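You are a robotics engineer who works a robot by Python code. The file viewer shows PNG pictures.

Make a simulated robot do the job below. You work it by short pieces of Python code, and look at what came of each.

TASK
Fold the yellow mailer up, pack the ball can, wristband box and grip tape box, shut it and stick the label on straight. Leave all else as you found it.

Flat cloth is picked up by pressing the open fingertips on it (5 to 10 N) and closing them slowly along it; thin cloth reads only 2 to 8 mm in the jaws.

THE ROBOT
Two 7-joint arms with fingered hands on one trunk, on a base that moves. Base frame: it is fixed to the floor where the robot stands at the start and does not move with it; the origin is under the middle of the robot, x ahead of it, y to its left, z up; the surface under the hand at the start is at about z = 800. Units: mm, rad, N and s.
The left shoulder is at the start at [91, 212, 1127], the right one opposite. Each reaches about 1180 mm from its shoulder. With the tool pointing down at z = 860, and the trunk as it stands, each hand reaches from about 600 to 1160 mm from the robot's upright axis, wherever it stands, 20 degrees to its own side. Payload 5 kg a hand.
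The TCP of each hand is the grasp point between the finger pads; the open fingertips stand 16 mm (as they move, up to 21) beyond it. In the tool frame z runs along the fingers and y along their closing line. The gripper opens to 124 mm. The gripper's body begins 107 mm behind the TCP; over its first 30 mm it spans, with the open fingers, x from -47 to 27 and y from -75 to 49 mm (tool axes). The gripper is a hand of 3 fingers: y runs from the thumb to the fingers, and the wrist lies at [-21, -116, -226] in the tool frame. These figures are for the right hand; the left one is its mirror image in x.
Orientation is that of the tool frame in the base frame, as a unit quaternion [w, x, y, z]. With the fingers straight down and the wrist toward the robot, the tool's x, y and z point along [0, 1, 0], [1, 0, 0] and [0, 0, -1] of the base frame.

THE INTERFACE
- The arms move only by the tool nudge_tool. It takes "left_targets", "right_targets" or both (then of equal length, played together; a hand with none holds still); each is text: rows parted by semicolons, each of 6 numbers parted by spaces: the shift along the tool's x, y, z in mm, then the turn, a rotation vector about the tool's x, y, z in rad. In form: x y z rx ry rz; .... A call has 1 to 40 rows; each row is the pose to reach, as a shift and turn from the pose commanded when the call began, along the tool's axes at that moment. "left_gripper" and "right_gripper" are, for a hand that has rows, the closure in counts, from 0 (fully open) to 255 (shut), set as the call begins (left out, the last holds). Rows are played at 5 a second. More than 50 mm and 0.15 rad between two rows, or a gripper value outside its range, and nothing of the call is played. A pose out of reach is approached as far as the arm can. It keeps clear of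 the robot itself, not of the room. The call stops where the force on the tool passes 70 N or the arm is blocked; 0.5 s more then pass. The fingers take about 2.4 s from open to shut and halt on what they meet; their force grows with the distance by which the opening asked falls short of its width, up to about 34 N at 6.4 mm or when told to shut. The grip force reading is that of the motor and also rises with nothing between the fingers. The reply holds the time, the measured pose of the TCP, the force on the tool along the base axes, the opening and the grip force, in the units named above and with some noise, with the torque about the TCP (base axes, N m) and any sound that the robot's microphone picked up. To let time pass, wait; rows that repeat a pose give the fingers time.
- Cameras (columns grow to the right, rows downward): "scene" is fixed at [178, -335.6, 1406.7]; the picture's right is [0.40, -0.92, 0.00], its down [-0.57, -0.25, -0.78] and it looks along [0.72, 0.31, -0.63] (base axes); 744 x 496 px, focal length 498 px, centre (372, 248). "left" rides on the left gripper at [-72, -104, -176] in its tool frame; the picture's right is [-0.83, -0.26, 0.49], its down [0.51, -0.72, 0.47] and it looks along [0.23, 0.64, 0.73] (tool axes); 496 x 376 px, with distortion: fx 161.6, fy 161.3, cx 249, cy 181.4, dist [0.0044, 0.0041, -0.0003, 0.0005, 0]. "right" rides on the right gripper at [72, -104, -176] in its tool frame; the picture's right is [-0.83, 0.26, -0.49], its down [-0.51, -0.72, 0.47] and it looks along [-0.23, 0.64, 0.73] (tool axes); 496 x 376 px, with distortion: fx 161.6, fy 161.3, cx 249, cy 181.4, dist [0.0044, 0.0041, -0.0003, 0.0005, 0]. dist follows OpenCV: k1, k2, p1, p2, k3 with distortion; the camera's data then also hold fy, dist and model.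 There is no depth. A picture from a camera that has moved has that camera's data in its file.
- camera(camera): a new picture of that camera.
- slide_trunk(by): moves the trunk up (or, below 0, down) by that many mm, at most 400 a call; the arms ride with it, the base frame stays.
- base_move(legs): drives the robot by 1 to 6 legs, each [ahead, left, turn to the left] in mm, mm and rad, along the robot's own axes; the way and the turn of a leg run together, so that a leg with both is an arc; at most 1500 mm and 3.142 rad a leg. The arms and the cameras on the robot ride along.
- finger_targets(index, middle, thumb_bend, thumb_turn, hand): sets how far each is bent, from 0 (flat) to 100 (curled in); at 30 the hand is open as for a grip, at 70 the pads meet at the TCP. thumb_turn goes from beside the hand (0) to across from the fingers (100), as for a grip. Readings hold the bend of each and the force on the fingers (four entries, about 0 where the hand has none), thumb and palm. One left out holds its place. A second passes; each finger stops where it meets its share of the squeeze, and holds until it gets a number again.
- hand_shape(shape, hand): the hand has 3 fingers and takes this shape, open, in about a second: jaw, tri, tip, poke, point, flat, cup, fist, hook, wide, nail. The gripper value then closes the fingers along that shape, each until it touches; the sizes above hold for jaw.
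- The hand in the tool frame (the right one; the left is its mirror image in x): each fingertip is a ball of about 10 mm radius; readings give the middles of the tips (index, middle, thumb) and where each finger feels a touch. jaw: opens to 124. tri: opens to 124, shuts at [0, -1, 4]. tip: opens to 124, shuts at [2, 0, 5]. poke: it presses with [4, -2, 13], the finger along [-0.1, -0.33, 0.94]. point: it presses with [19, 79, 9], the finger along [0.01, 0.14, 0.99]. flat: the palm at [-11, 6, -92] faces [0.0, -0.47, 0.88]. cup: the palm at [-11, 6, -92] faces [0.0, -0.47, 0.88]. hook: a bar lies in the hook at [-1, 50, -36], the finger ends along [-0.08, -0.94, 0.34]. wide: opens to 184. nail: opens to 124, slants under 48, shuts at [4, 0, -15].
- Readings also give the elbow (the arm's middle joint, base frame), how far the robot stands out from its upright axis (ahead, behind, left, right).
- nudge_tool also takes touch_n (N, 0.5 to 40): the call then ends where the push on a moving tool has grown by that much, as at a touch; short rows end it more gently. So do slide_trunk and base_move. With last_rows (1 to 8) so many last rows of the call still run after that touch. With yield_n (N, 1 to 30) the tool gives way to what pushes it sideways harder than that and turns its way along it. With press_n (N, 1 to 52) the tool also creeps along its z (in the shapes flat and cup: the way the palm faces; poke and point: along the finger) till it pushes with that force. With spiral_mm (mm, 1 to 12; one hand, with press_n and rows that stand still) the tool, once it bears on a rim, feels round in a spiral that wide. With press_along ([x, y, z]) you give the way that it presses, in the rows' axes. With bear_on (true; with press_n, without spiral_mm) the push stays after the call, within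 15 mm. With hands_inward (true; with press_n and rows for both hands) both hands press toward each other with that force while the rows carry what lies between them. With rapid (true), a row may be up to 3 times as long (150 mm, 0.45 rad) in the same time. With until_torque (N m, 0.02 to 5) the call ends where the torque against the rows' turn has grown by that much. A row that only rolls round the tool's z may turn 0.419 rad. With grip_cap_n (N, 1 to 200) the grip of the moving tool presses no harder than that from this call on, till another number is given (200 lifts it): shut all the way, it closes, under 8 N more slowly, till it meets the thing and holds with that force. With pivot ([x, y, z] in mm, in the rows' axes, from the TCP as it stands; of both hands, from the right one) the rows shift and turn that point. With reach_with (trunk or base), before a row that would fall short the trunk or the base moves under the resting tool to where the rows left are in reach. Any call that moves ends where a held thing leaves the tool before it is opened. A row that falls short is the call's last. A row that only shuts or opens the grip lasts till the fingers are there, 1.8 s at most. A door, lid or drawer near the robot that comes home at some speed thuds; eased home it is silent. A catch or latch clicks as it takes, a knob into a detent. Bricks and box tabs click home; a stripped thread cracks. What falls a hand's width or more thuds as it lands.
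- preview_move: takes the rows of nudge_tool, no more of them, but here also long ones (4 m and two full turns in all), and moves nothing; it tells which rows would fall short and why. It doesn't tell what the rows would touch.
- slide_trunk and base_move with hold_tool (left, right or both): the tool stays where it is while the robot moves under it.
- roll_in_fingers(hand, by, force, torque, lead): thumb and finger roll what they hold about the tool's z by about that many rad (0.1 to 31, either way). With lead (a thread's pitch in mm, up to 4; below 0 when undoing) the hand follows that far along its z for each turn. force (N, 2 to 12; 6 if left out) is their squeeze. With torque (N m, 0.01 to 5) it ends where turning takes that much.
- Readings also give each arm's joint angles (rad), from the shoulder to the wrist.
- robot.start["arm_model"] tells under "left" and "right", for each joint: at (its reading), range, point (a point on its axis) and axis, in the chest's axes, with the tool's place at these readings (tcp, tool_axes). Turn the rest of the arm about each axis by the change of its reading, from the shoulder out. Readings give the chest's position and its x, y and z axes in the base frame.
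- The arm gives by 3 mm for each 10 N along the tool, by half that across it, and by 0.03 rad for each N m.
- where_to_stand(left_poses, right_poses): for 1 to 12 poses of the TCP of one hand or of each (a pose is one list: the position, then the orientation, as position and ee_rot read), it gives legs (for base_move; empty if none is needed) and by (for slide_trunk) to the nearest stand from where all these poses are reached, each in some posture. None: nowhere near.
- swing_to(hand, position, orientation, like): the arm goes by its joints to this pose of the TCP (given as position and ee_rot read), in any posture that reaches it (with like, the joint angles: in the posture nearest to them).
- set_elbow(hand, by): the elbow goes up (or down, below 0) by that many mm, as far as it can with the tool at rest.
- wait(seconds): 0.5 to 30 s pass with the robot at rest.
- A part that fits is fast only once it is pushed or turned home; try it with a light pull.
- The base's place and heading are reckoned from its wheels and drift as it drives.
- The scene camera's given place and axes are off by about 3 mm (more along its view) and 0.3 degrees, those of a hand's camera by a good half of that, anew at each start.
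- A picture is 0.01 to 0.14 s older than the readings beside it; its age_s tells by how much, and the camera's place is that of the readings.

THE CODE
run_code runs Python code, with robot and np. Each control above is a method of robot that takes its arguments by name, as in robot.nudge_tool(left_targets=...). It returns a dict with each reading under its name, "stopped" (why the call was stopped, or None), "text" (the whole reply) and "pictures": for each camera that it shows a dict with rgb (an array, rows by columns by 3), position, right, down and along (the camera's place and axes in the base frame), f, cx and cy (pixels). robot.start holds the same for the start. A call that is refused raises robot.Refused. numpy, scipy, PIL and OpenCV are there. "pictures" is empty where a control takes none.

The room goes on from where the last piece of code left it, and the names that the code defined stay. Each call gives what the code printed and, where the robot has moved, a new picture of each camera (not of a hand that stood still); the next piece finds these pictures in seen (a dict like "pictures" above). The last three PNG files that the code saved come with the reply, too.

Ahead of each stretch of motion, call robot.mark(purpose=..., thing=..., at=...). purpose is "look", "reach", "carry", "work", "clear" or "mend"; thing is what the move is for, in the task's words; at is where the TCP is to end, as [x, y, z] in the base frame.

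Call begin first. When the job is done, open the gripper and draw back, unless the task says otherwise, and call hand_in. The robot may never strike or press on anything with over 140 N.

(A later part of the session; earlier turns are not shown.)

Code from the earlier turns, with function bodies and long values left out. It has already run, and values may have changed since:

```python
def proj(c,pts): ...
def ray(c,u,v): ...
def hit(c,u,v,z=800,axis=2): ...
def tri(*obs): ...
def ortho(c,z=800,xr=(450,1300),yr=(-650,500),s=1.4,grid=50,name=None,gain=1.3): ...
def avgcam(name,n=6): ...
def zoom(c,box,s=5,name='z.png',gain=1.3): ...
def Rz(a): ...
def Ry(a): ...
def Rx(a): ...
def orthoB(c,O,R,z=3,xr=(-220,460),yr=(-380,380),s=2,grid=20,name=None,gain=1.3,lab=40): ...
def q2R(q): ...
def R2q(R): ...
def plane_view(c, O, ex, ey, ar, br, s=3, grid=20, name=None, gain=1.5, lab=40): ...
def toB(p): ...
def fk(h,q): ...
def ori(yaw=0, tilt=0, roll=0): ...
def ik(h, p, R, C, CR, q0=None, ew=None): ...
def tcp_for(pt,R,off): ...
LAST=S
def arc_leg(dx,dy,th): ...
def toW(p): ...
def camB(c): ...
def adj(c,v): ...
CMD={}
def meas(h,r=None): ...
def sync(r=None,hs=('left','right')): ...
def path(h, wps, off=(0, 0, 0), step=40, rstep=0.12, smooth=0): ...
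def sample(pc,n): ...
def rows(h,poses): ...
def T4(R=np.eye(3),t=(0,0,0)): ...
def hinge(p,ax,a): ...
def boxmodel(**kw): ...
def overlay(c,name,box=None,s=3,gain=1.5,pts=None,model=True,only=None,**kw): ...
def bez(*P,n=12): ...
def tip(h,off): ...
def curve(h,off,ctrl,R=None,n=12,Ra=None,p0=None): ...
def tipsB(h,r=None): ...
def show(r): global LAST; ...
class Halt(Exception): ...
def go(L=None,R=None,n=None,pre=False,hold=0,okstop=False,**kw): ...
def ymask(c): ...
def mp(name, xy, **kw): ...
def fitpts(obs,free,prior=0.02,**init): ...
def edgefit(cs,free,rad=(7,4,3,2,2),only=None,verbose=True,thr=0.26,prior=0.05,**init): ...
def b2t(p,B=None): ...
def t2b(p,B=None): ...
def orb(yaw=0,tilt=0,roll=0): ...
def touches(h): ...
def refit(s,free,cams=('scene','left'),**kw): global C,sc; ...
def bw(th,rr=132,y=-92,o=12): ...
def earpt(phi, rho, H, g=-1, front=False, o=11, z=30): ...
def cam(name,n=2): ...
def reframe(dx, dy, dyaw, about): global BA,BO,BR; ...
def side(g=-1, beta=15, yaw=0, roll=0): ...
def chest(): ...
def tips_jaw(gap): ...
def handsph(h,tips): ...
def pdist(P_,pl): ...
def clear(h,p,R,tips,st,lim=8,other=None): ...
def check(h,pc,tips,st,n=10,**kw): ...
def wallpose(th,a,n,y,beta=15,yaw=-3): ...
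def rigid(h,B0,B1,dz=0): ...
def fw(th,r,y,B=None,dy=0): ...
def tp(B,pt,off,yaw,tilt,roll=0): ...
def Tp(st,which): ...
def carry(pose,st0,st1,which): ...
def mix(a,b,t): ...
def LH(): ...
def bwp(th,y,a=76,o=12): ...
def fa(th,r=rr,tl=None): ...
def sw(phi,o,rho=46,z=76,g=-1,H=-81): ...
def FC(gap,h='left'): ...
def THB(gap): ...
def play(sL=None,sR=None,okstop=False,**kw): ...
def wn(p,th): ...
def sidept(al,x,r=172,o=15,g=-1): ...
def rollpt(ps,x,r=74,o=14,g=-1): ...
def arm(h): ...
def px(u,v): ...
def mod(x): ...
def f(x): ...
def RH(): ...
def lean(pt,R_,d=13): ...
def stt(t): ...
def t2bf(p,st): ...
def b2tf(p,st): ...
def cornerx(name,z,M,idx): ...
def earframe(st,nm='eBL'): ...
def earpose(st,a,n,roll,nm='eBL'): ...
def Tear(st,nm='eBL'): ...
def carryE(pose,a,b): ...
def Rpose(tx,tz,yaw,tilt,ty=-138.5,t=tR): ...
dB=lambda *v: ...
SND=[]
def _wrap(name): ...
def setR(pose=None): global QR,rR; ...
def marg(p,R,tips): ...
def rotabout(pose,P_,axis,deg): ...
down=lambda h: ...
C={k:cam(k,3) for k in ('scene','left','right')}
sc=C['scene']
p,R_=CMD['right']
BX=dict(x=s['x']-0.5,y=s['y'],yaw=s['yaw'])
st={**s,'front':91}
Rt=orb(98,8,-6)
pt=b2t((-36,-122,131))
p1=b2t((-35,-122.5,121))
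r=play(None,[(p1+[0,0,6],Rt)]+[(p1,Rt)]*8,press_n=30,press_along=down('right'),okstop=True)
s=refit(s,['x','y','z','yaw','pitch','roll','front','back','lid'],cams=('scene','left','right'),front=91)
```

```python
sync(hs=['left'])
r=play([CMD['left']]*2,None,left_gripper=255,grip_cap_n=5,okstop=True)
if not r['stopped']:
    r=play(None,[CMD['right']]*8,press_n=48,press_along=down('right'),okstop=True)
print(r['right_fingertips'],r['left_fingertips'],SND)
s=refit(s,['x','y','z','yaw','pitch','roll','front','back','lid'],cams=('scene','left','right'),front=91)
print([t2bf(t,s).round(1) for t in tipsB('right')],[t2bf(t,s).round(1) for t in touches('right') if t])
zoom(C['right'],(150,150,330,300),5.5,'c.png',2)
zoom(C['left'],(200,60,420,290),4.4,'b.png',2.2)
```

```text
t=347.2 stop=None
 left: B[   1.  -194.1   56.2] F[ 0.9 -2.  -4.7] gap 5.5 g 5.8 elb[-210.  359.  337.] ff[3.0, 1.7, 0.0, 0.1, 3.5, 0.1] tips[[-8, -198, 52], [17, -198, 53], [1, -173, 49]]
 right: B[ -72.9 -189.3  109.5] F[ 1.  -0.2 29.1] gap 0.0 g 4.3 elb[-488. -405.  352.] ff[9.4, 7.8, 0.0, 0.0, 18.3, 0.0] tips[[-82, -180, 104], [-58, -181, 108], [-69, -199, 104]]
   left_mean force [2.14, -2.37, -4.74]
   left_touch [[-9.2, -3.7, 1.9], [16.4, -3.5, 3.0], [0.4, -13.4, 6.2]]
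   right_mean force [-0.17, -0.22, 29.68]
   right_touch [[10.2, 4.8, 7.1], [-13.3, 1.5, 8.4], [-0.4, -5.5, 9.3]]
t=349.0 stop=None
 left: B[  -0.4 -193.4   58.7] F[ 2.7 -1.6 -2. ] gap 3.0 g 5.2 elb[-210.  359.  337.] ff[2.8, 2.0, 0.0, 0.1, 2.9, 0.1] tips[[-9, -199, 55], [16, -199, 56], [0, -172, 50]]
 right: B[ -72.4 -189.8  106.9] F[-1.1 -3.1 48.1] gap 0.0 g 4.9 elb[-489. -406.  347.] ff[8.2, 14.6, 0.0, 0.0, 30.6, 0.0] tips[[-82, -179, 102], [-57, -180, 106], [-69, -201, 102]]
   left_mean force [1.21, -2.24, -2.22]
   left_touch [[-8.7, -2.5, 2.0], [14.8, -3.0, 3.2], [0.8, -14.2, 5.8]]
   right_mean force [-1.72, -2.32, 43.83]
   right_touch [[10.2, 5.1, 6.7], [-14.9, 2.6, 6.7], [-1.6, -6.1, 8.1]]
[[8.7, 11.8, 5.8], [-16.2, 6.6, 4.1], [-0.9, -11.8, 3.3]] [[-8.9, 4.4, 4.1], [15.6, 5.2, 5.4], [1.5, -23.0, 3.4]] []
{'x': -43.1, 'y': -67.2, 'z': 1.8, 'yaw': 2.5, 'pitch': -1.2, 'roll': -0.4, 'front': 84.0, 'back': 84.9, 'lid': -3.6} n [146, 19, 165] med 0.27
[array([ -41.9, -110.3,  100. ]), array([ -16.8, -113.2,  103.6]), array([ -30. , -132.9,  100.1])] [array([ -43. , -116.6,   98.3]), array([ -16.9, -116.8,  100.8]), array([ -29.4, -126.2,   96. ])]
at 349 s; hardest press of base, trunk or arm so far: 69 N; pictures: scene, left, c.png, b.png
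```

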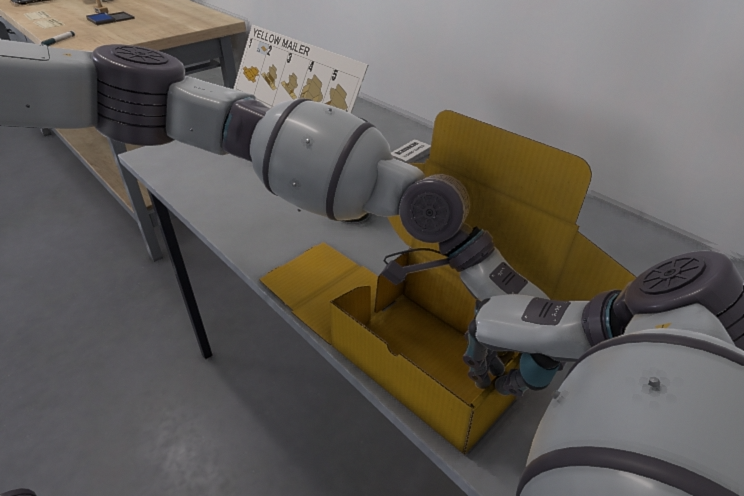

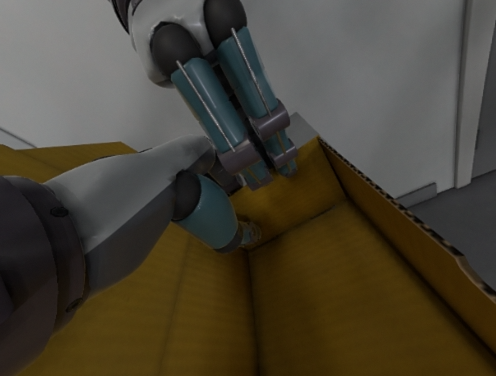

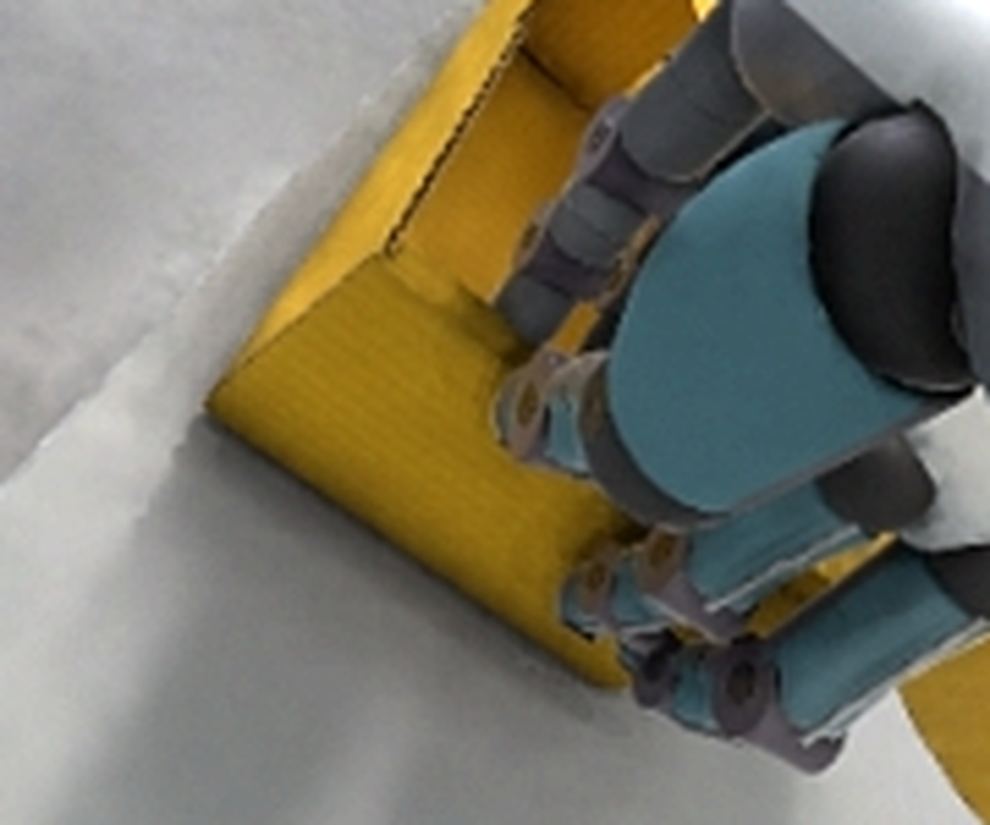

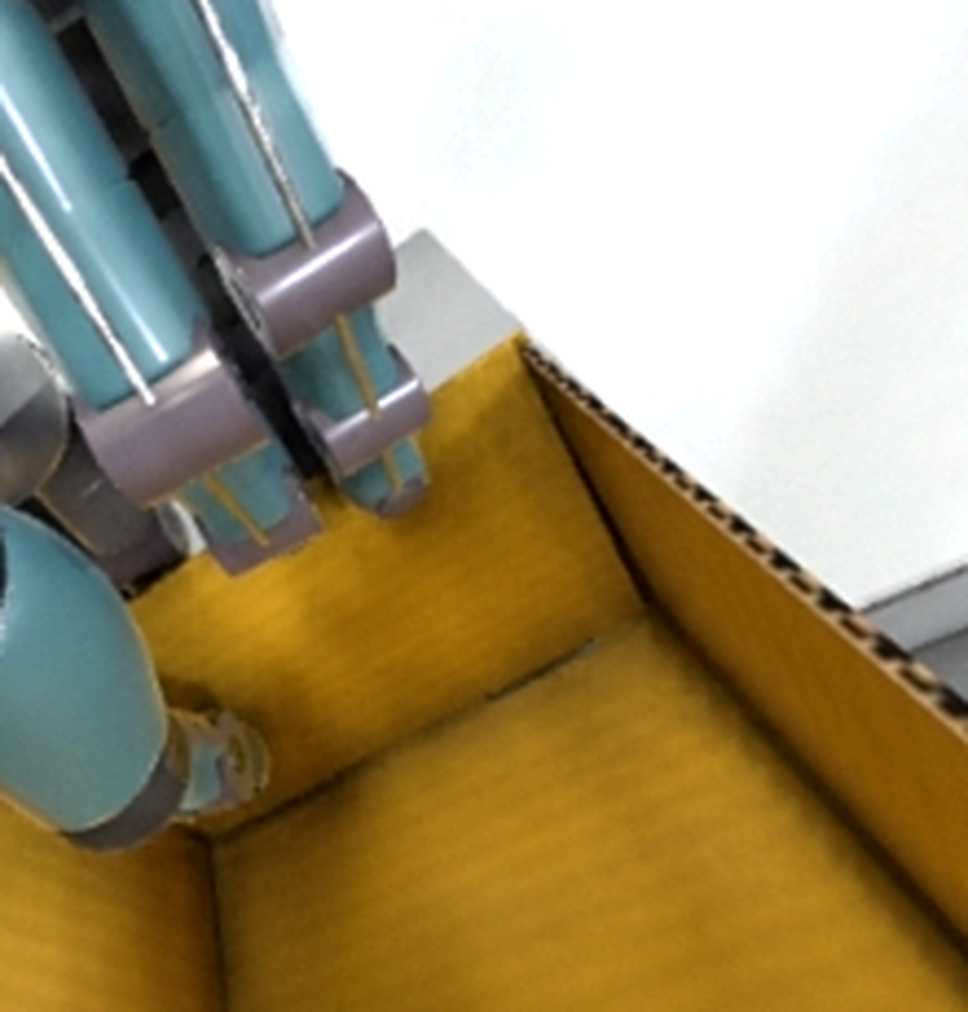

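```python
import inspect
C={k:cam(k,3) for k in ('scene','left','right')}
zoom(C['scene'],(0,0,744,496),2,'a.png')
zoom(C['left'],(0,0,496,376),2.5,'b.png')
zoom(C['right'],(0,0,496,376),2.5,'c.png')
show(LAST)
print({k:v for k,v in LAST.items() if k not in('pictures','text')})
```

```text
t=349.0 stop=None
 left: B[  -0.4 -193.4   58.7] F[ 2.7 -1.6 -2. ] gap 3.0 g 5.2 elb[-210.  359.  337.] ff[2.8, 2.0, 0.0, 0.1, 2.9, 0.1] tips[[-9, -199, 55], [16, -199, 56], [0, -172, 50]]
 right: B[ -72.4 -189.8  106.9] F[-1.1 -3.1 48.1] gap 0.0 g 4.9 elb[-489. -406.  347.] ff[8.2, 14.6, 0.0, 0.0, 30.6, 0.0] tips[[-82, -179, 102], [-57, -180, 106], [-69, -201, 102]]
   left_mean force [1.21, -2.24, -2.22]
   left_touch [[-8.7, -2.5, 2.0], [14.8, -3.0, 3.2], [0.8, -14.2, 5.8]]
   right_mean force [-1.72, -2.32, 43.83]
   right_touch [[10.2, 5.1, 6.7], [-14.9, 2.6, 6.7], [-1.6, -6.1, 8.1]]
{'stopped': None, 'clock': 349.0, 'left_position': [639.3, -356.8, 858.7], 'left_ee_rot': [0.139, 0.975, -0.173, 0.022], 'left_force': [1.8, -2.5, -2.0], 'left_mean force': [1.21, -2.24, -2.22], 'left_ft_torque': [-0.02, -0.01, -0.05], 'left_finger_gap': 3.0, 'left_gripper_force': 5.2, 'left_shape': 'wide', 'left_bend': [71.0, 71.0, 63.0, 100.0], 'left_finger forces': [2.8, 2.0, 0.0, 0.1, 2.9, 0.1], 'left_fingertips': [[-8.9, 4.4, 4.1], [15.6, 5.2, 5.4], [1.5, -23.0, 3.4]], 'left_touch': [[-8.7, -2.5, 2.0], [14.8, -3.0, 3.2], [0.8, -14.2, 5.8]], 'left_joint angles': [1.691, -0.096, -1.655, 1.016, 1.778, -0.515, -0.653], 'left_elbow': [672.8, 232.7, 1137.1], 'right_position': [575.0, -324.2, 906.9], 'right_ee_rot': [0.074, 0.133, 0.987, 0.057], 'right_force': [-2.3, -2.4, 48.1], 'right_mean force': [-1.72, -2.32, 43.83], 'right_ft_torque': [-0.16, -0.18, 0.02], 'right_finger_gap': 0.0, 'right_gripper_force':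 4.9, 'right_shape': 'jaw', 'right_bend': [67.0, 71.0, 69.0, 100.0], 'right_finger forces': [8.2, 14.6, 0.0, 0.0, 30.6, 0.0], 'right_fingertips': [[8.7, 11.8, 5.8], [-16.2, 6.6, 4.1], [-0.9, -11.8, 3.3]], 'right_touch': [[10.2, 5.1, 6.7], [-14.9, 2.6, 6.7], [-1.6, -6.1, 8.1]], 'right_joint angles': [1.283, 1.145, -0.949, 1.475, -1.049, 1.375, 1.501], 'right_elbow': [106.2, -352.4, 1147.2], "right joints allow a turn about the tool's z of": [1.222, -4.712], 'trunk travel left (down, up)': [-468.0, 95.0], 'robot x, y, heading': [148.0, 329.6, -0.433], 'stands out': [788.0, 260.0, 286.0, 723.0], 'chest position': [186.7, 315.3, 1285.8], 'chest axes': [[0.831, -0.3877, -0.399], [0.4221, 0.9065, -0.0016], [0.3623, -0.1671, 0.917]], 'hardest press of base, trunk or arm so far': '69 N', 'stops so far': '4, the hardest at 80 N'}
at 349 s; hardest press of base, trunk or arm so far: 69 N; pictures: a.png, b.png, c.png
```

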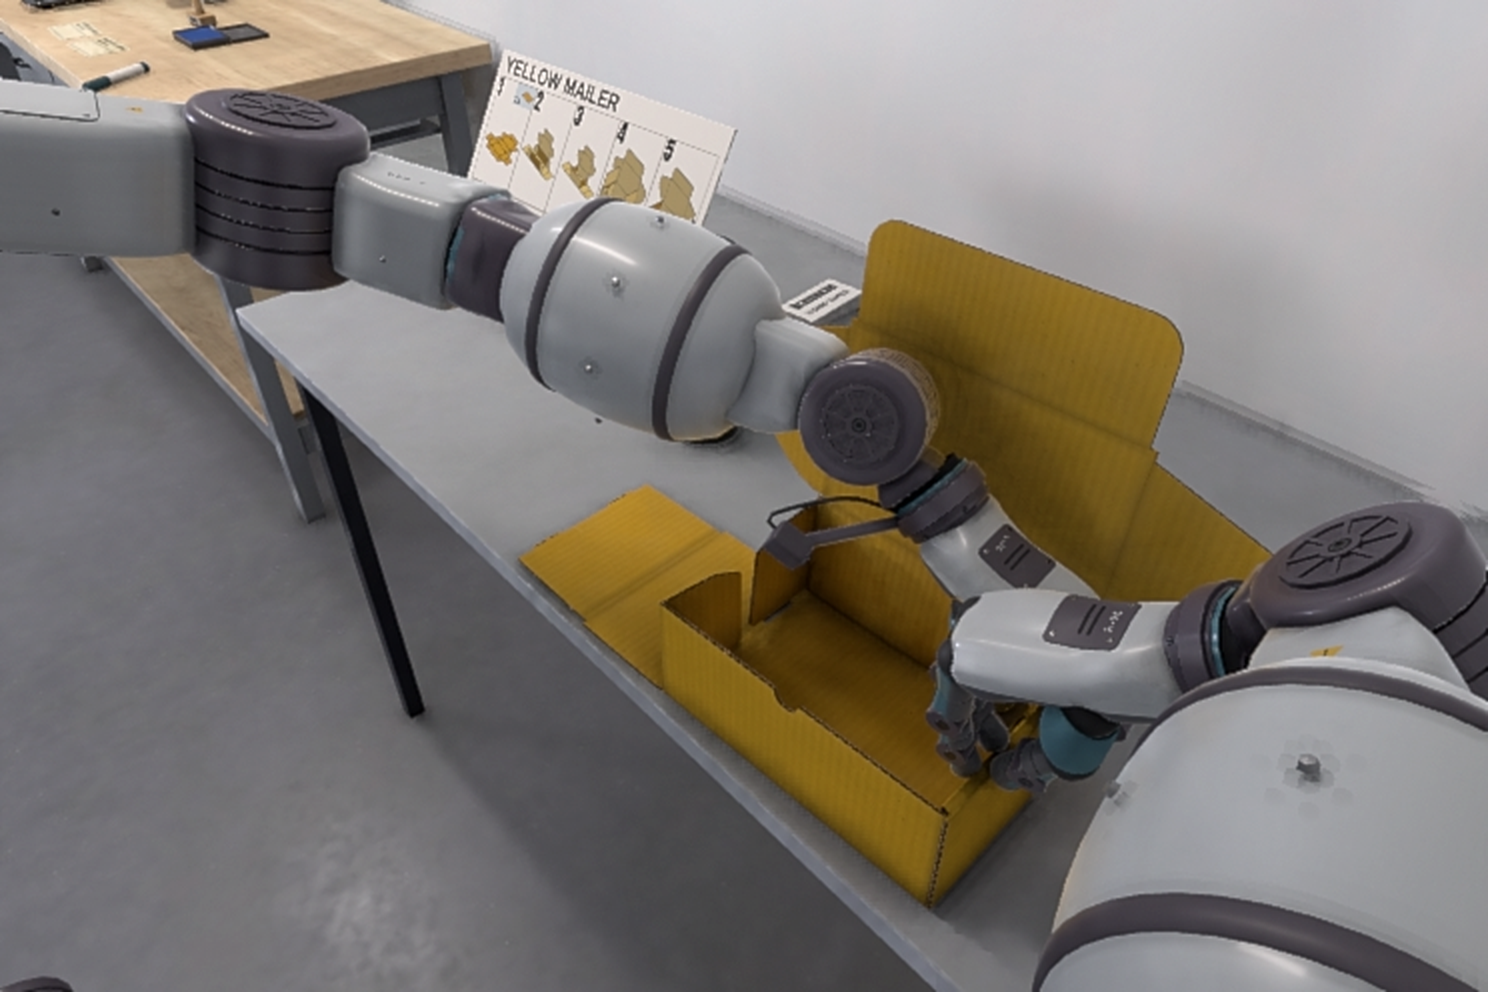

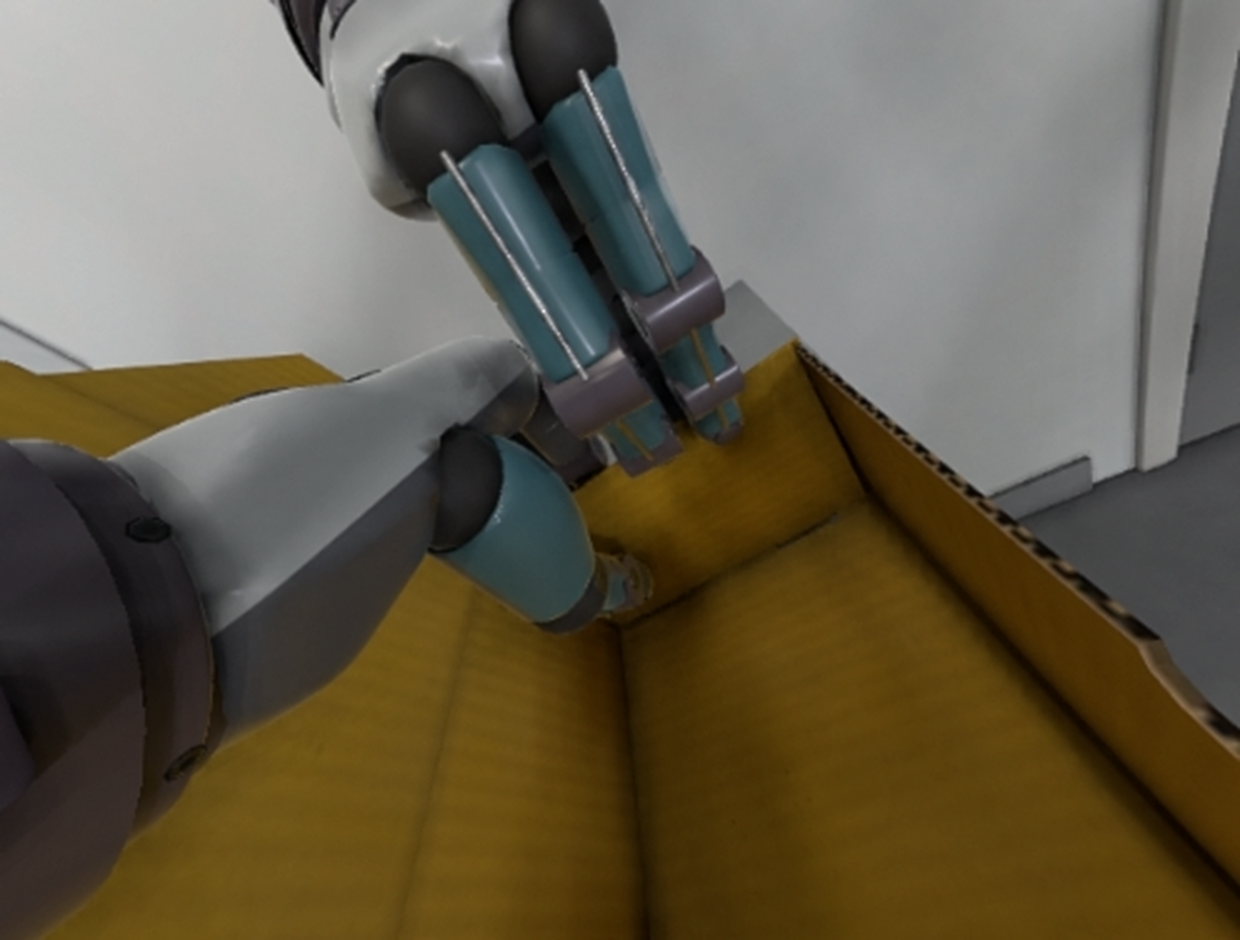

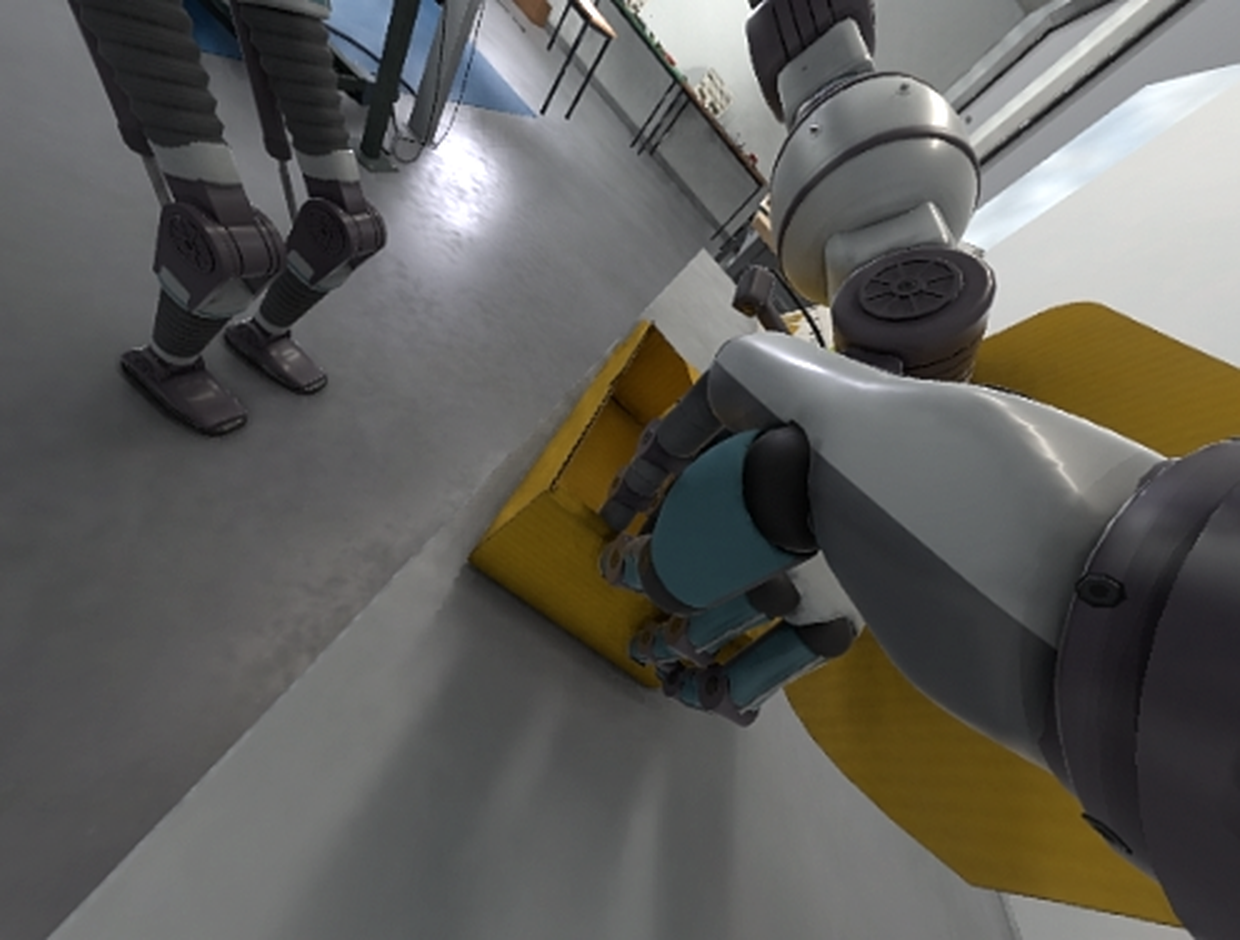

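```python
C={k:cam(k,8) for k in ('scene','left','right')}
zoom(C['left'],(235,170,365,270),10,'a.png',gain=2.4)
zoom(C['scene'],(440,330,560,470),8,'b.png',gain=1.8)
zoom(C['right'],(175,170,300,300),8,'c.png',gain=2.2)
```

```text
at 349 s; hardest press of base, trunk or arm so far: 69 N; pictures: a.png, b.png, c.png
```

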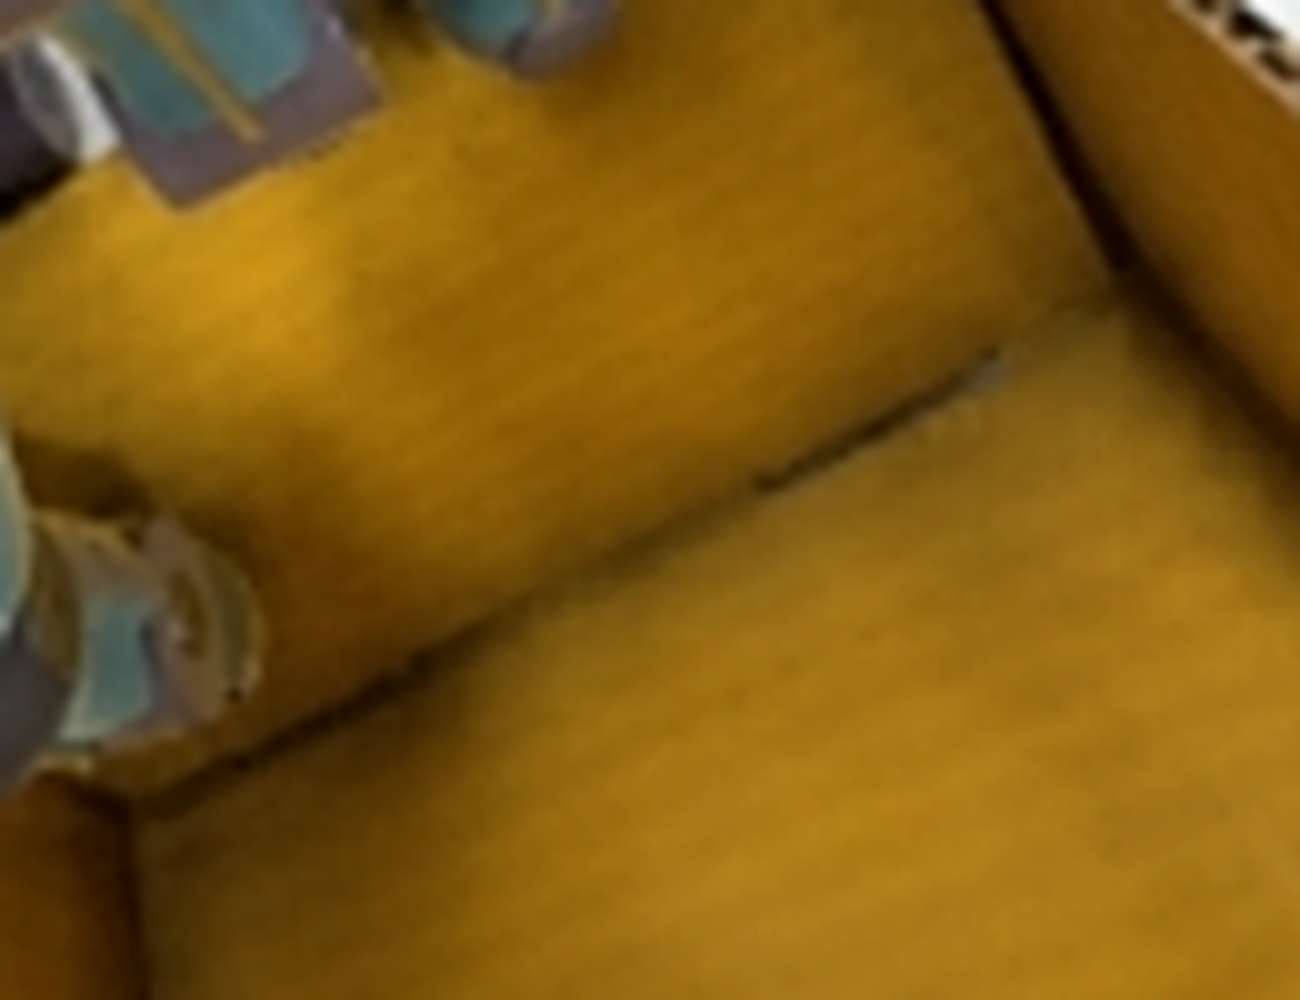

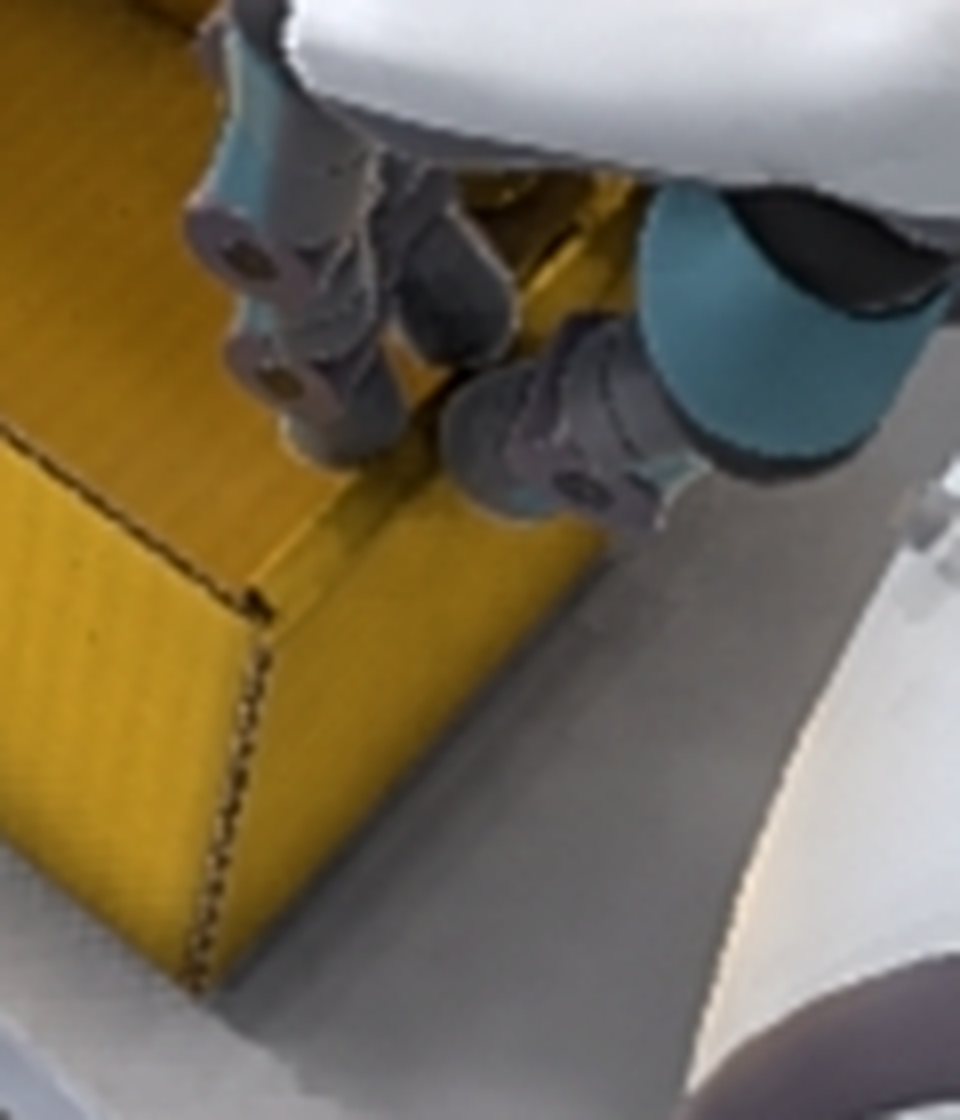

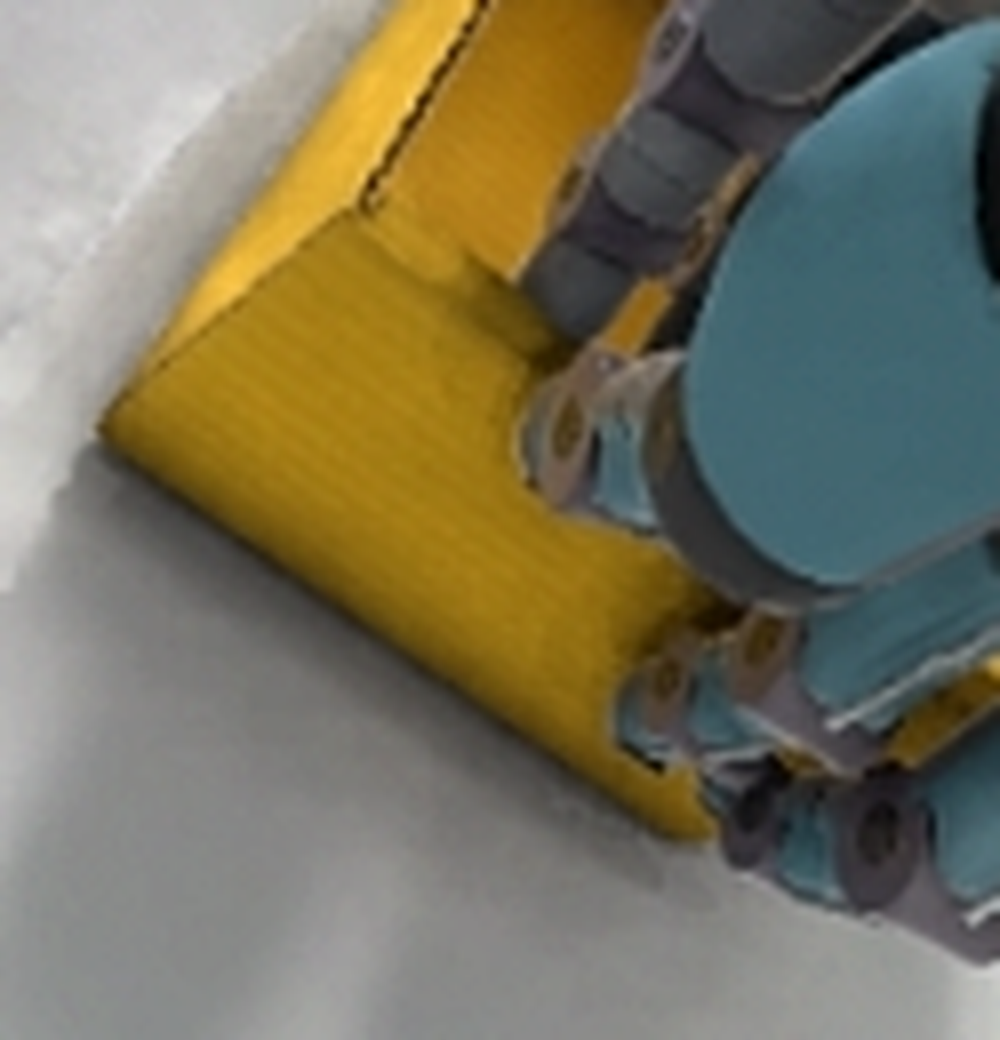

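```python
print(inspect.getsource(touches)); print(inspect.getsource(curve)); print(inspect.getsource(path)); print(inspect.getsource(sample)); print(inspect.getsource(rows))
for h in ('left','right'):
    p,R=meas(h); 
    for k in (h+'_touch',h+'_fingertips'):
        print(k,[t2bf(p+R@np.array(v),{**s,'pitch':0,'roll':0,'z':0}).round(1).tolist() for v in LAST[k]])
print(CMD['right'][0],meas('right')[0],BX)
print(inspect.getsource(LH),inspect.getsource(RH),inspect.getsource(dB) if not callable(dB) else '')
```

```text
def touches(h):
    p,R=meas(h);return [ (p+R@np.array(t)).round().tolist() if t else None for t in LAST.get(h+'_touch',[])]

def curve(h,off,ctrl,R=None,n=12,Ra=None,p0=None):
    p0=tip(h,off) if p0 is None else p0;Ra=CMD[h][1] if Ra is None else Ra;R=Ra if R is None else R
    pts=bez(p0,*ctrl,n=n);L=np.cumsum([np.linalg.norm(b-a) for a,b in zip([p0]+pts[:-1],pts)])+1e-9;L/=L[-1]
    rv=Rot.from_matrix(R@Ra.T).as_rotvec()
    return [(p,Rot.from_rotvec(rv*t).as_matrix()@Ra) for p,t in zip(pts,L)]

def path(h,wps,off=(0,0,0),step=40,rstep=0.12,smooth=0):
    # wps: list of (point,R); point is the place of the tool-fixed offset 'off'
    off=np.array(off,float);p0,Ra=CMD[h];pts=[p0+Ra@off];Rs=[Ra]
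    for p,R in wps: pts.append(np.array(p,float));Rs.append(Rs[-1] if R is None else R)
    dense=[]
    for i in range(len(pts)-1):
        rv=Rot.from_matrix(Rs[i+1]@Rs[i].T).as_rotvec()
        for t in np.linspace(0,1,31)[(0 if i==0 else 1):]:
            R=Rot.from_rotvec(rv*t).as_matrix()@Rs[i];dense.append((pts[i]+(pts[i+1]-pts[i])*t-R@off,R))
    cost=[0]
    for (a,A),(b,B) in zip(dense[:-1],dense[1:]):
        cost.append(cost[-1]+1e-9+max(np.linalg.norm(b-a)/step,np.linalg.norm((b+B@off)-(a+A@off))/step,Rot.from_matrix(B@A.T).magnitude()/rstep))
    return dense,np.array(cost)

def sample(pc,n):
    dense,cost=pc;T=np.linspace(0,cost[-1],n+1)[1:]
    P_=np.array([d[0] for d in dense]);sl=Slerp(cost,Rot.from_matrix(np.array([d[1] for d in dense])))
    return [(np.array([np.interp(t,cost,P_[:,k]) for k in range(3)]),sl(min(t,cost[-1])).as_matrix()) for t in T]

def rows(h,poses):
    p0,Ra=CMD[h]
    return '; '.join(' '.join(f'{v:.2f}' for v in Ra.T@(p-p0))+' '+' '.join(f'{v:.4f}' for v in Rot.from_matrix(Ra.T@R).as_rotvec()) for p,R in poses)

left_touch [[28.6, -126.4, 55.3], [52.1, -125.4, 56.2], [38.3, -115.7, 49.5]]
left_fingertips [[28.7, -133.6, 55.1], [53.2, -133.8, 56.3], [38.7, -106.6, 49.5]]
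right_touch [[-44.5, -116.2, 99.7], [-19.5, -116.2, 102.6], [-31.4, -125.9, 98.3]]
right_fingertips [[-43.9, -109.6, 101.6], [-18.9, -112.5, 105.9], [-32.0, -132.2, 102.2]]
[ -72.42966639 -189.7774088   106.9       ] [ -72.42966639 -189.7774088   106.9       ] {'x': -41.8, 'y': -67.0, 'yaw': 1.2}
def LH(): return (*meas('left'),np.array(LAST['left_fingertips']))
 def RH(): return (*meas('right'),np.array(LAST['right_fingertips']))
at 349 s; hardest press of base, trunk or arm so far: 69 N; pictures: none, as the robot has not moved
```

```python
p,R=CMD['right']
robot.mark(purpose='mend',thing='right inner wall of the mailer',at=toW(p+np.array([0,-9,10.])).tolist())
r=play(sR=[(p+np.array([0,0,14.]),R),(p+np.array([0,-1,23.]),R),(p+np.array([0.3,-9.5,25.]),R)])
sync(r,['right'])
p,R=meas('right');print([t2bf(p+R@np.array(v),{**s,'pitch':0,'roll':0,'z':0}).round(1).tolist() for v in LAST['right_fingertips']])
C={k:cam(k,4) for k in ('scene','left','right')}
zoom(C['left'],(200,120,365,270),7,'a.png',gain=2.0)
zoom(C['scene'],(440,330,560,470),8,'b.png',gain=1.8)
zoom(C['right'],(175,170,300,300),8,'c.png',gain=2.2)
```

```text
t=350.1 stop=None
 left: B[   1.5 -195.8   58.7] F[-3.6 -1.6  3.1] gap 3.1 g 5.2 elb[-210.  359.  338.] ff[3.9, 0.8, 0.0, 0.1, 3.9, 0.1] tips[[-5, -202, 56], [17, -200, 57], [-1, -175, 49]]
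 right: B[ -72.  -199.2  108. ] F[ 2.4  1.4 -1.6] gap 0.0 g 12.1 elb[-489. -409.  352.] ff[6.4, 5.7, 0.0, 0.0, 11.4, 0.0] tips[[-80, -191, 103], [-57, -186, 105], [-68, -211, 103]]
   left_touch [[-8.5, -2.8, 1.7], [13.7, -5.0, 2.6], [-1.0, -13.4, 6.1]]
   right_touch [[7.4, 1.6, 4.3], [-16.6, 3.0, 5.2], [-2.0, -6.6, 4.8]]
  off by right [  0.1   0.  -23.9]
[[-42.8, -122.4, 102.9], [-19.4, -118.4, 104.5], [-31.0, -143.1, 102.6]]
at 350 s; hardest press of base, trunk or arm so far: 69 N; pictures: scene, right, left, a.png, b.png, c.png
```

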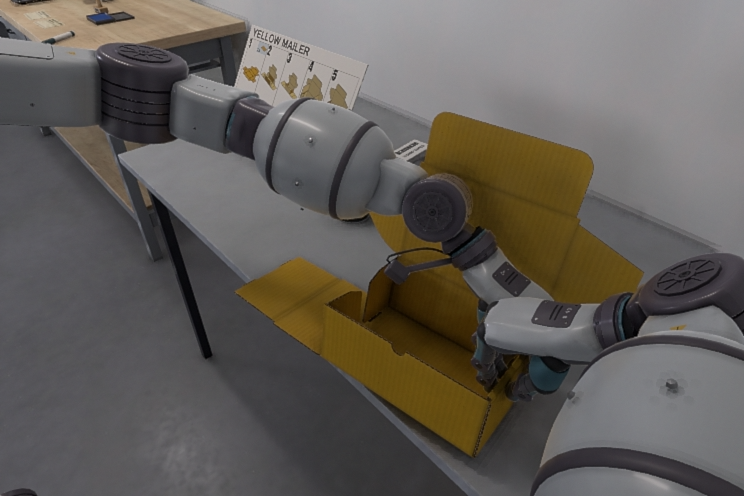

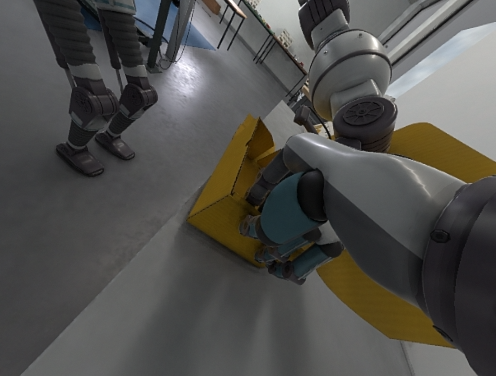

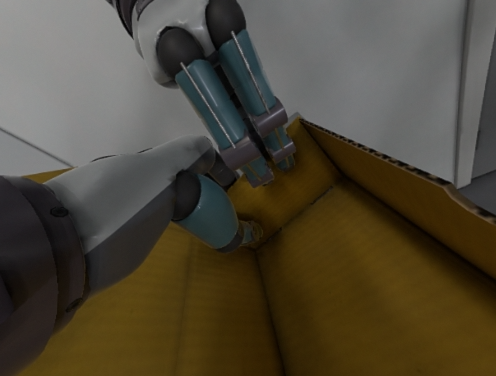

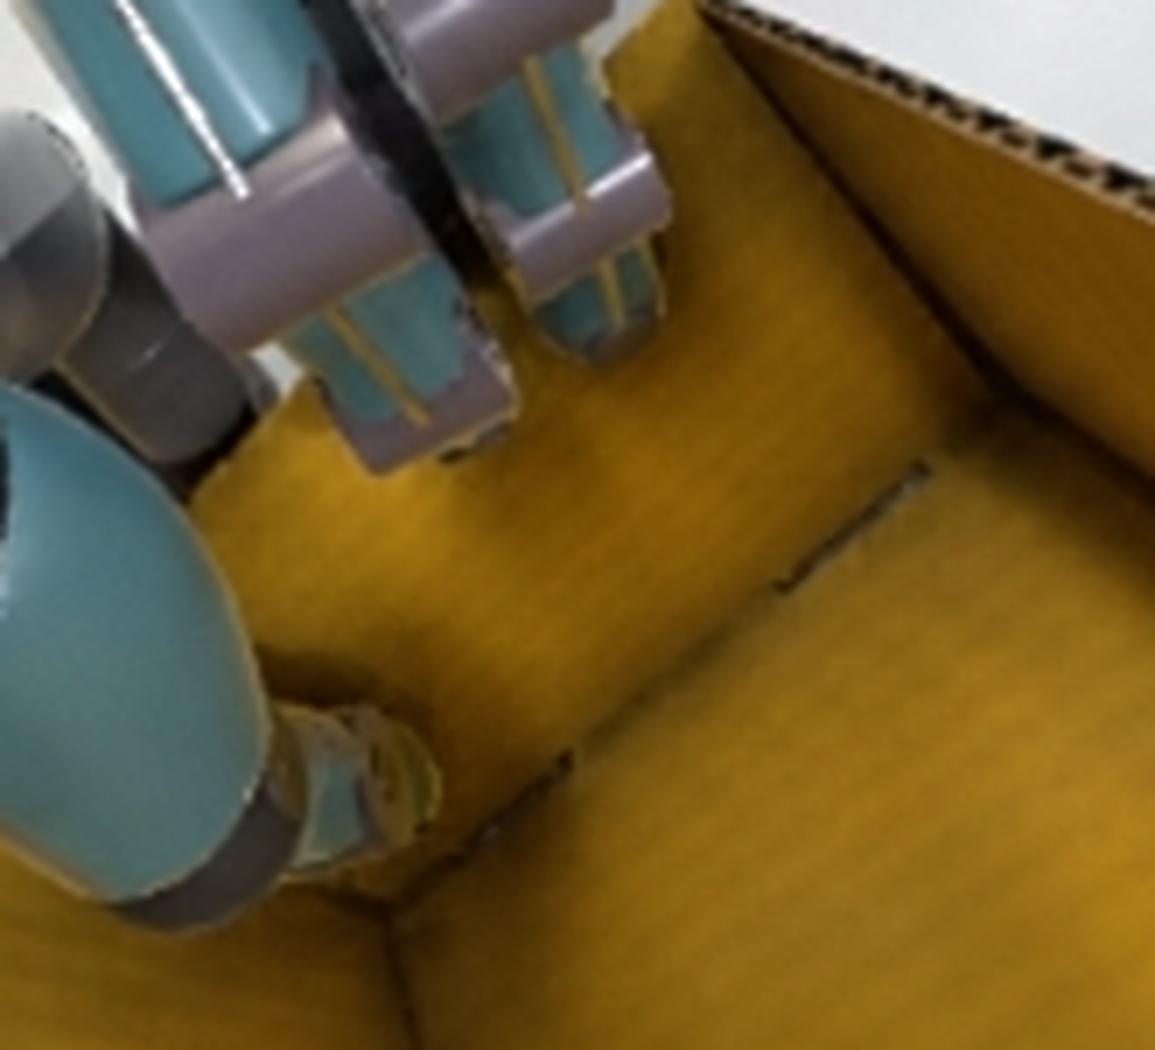

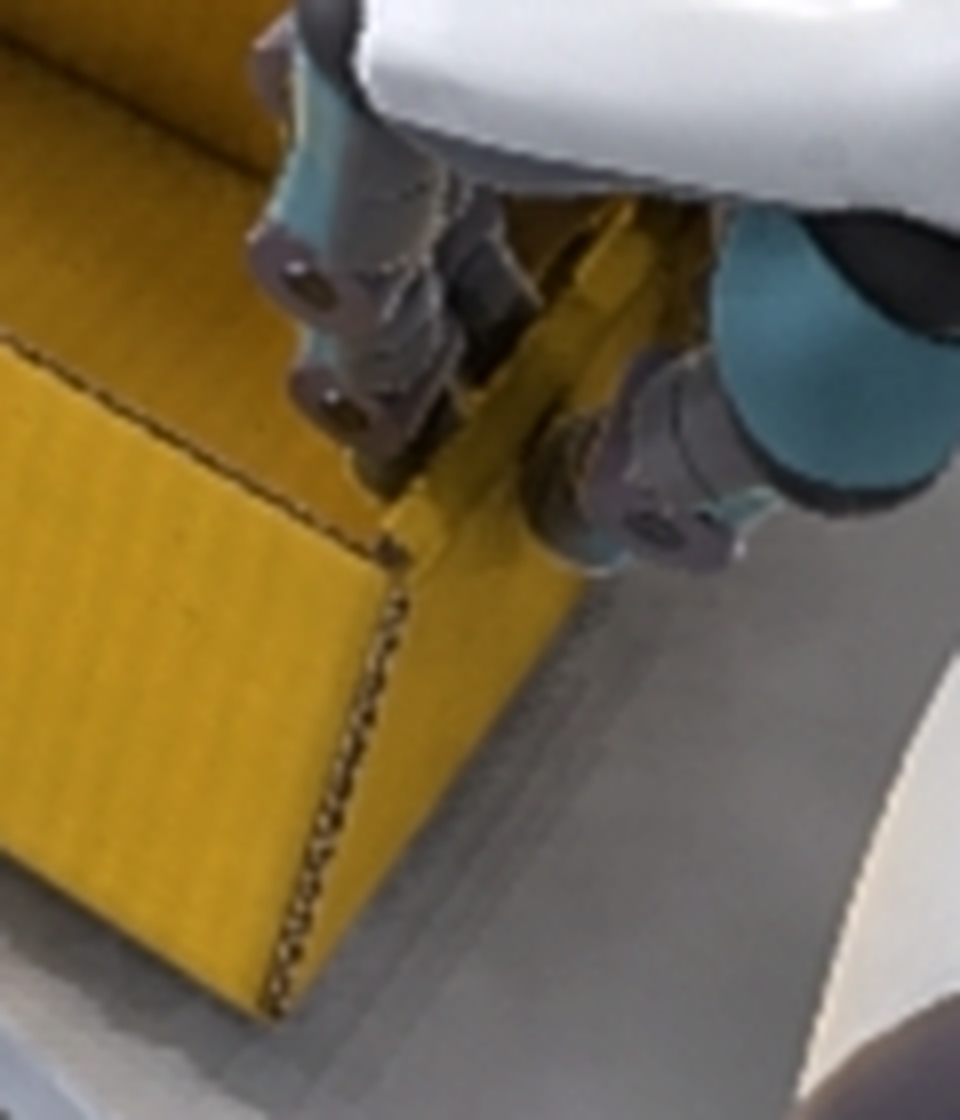

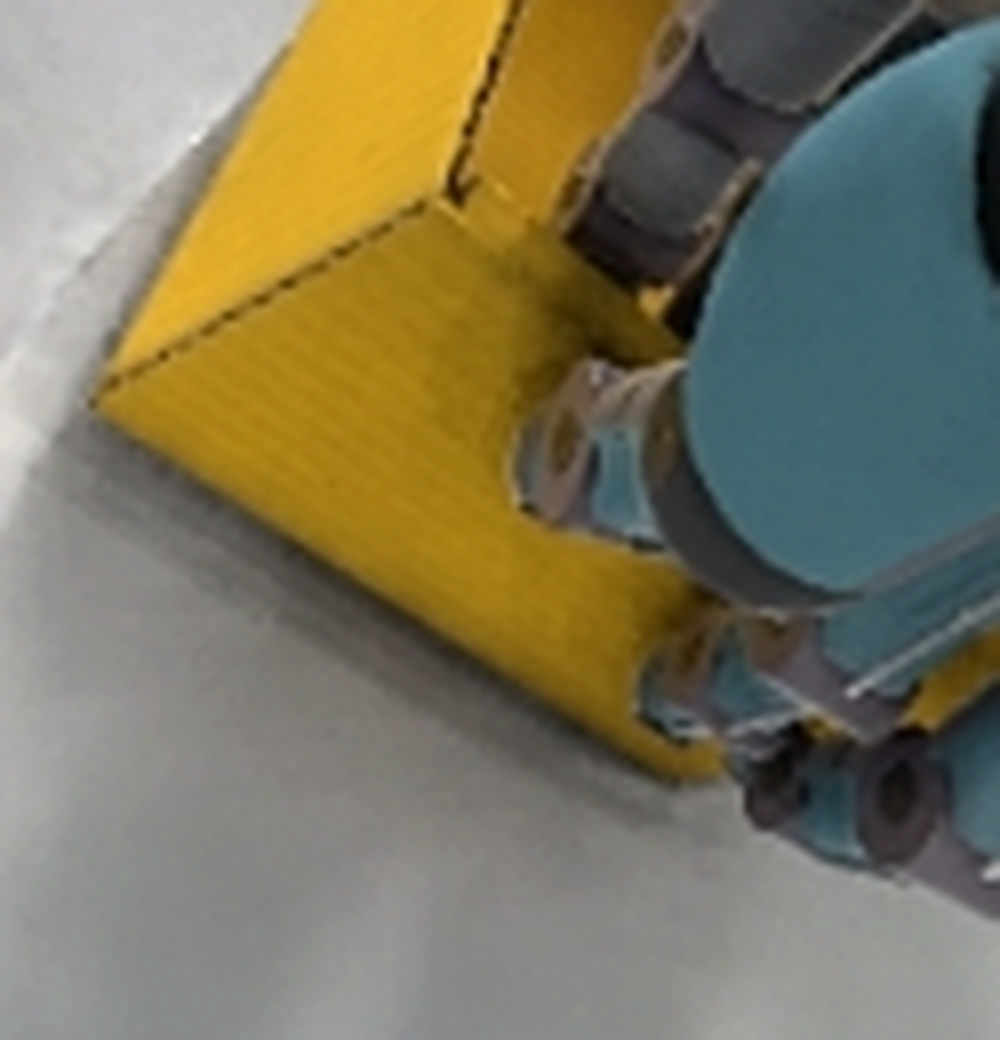

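```python
s2=refit(s,['x','y','z','yaw','pitch','roll','front','back','lid','tuck','eFL','eBL','sL','iL','dL','dR'],cams=('scene','left','right'),yaw=-3,x=-45,y=-66,front=90)
print(s2)
overlay(sc,'a.png',(220,90,660,480),3,**s2)
overlay(C['left'],'b.png',None,2.5,**s2)
overlay(C['right'],'c.png',None,2.5,**s2)
```

```text
{'x': -51.9, 'y': -71.4, 'z': -2.0, 'yaw': 3.2, 'pitch': -3.6, 'roll': -3.0, 'front': 86.3, 'back': 82.9, 'lid': -6.2, 'tuck': -11.3, 'eFL': 103.6, 'eBL': 90.2, 'sL': 9.2, 'iL': 3.5, 'dL': -2.1, 'dR': -17.2} n [66, 1, 85] med 0.48
{'x': -51.9, 'y': -71.4, 'z': -2.0, 'yaw': 3.2, 'pitch': -3.6, 'roll': -3.0, 'front': 86.3, 'back': 82.9, 'lid': -6.2, 'tuck': -11.3, 'eFL': 103.6, 'eFR': 84, 'eBL': 90.2, 'eBR': 102, 'sL': 9.2, 'sR': 90, 'iL': 3.5, 'iR': 180, 'dL': -2.1, 'dR': -17.2}
at 350 s; hardest press of base, trunk or arm so far: 69 N; pictures: a.png, b.png, c.png
```

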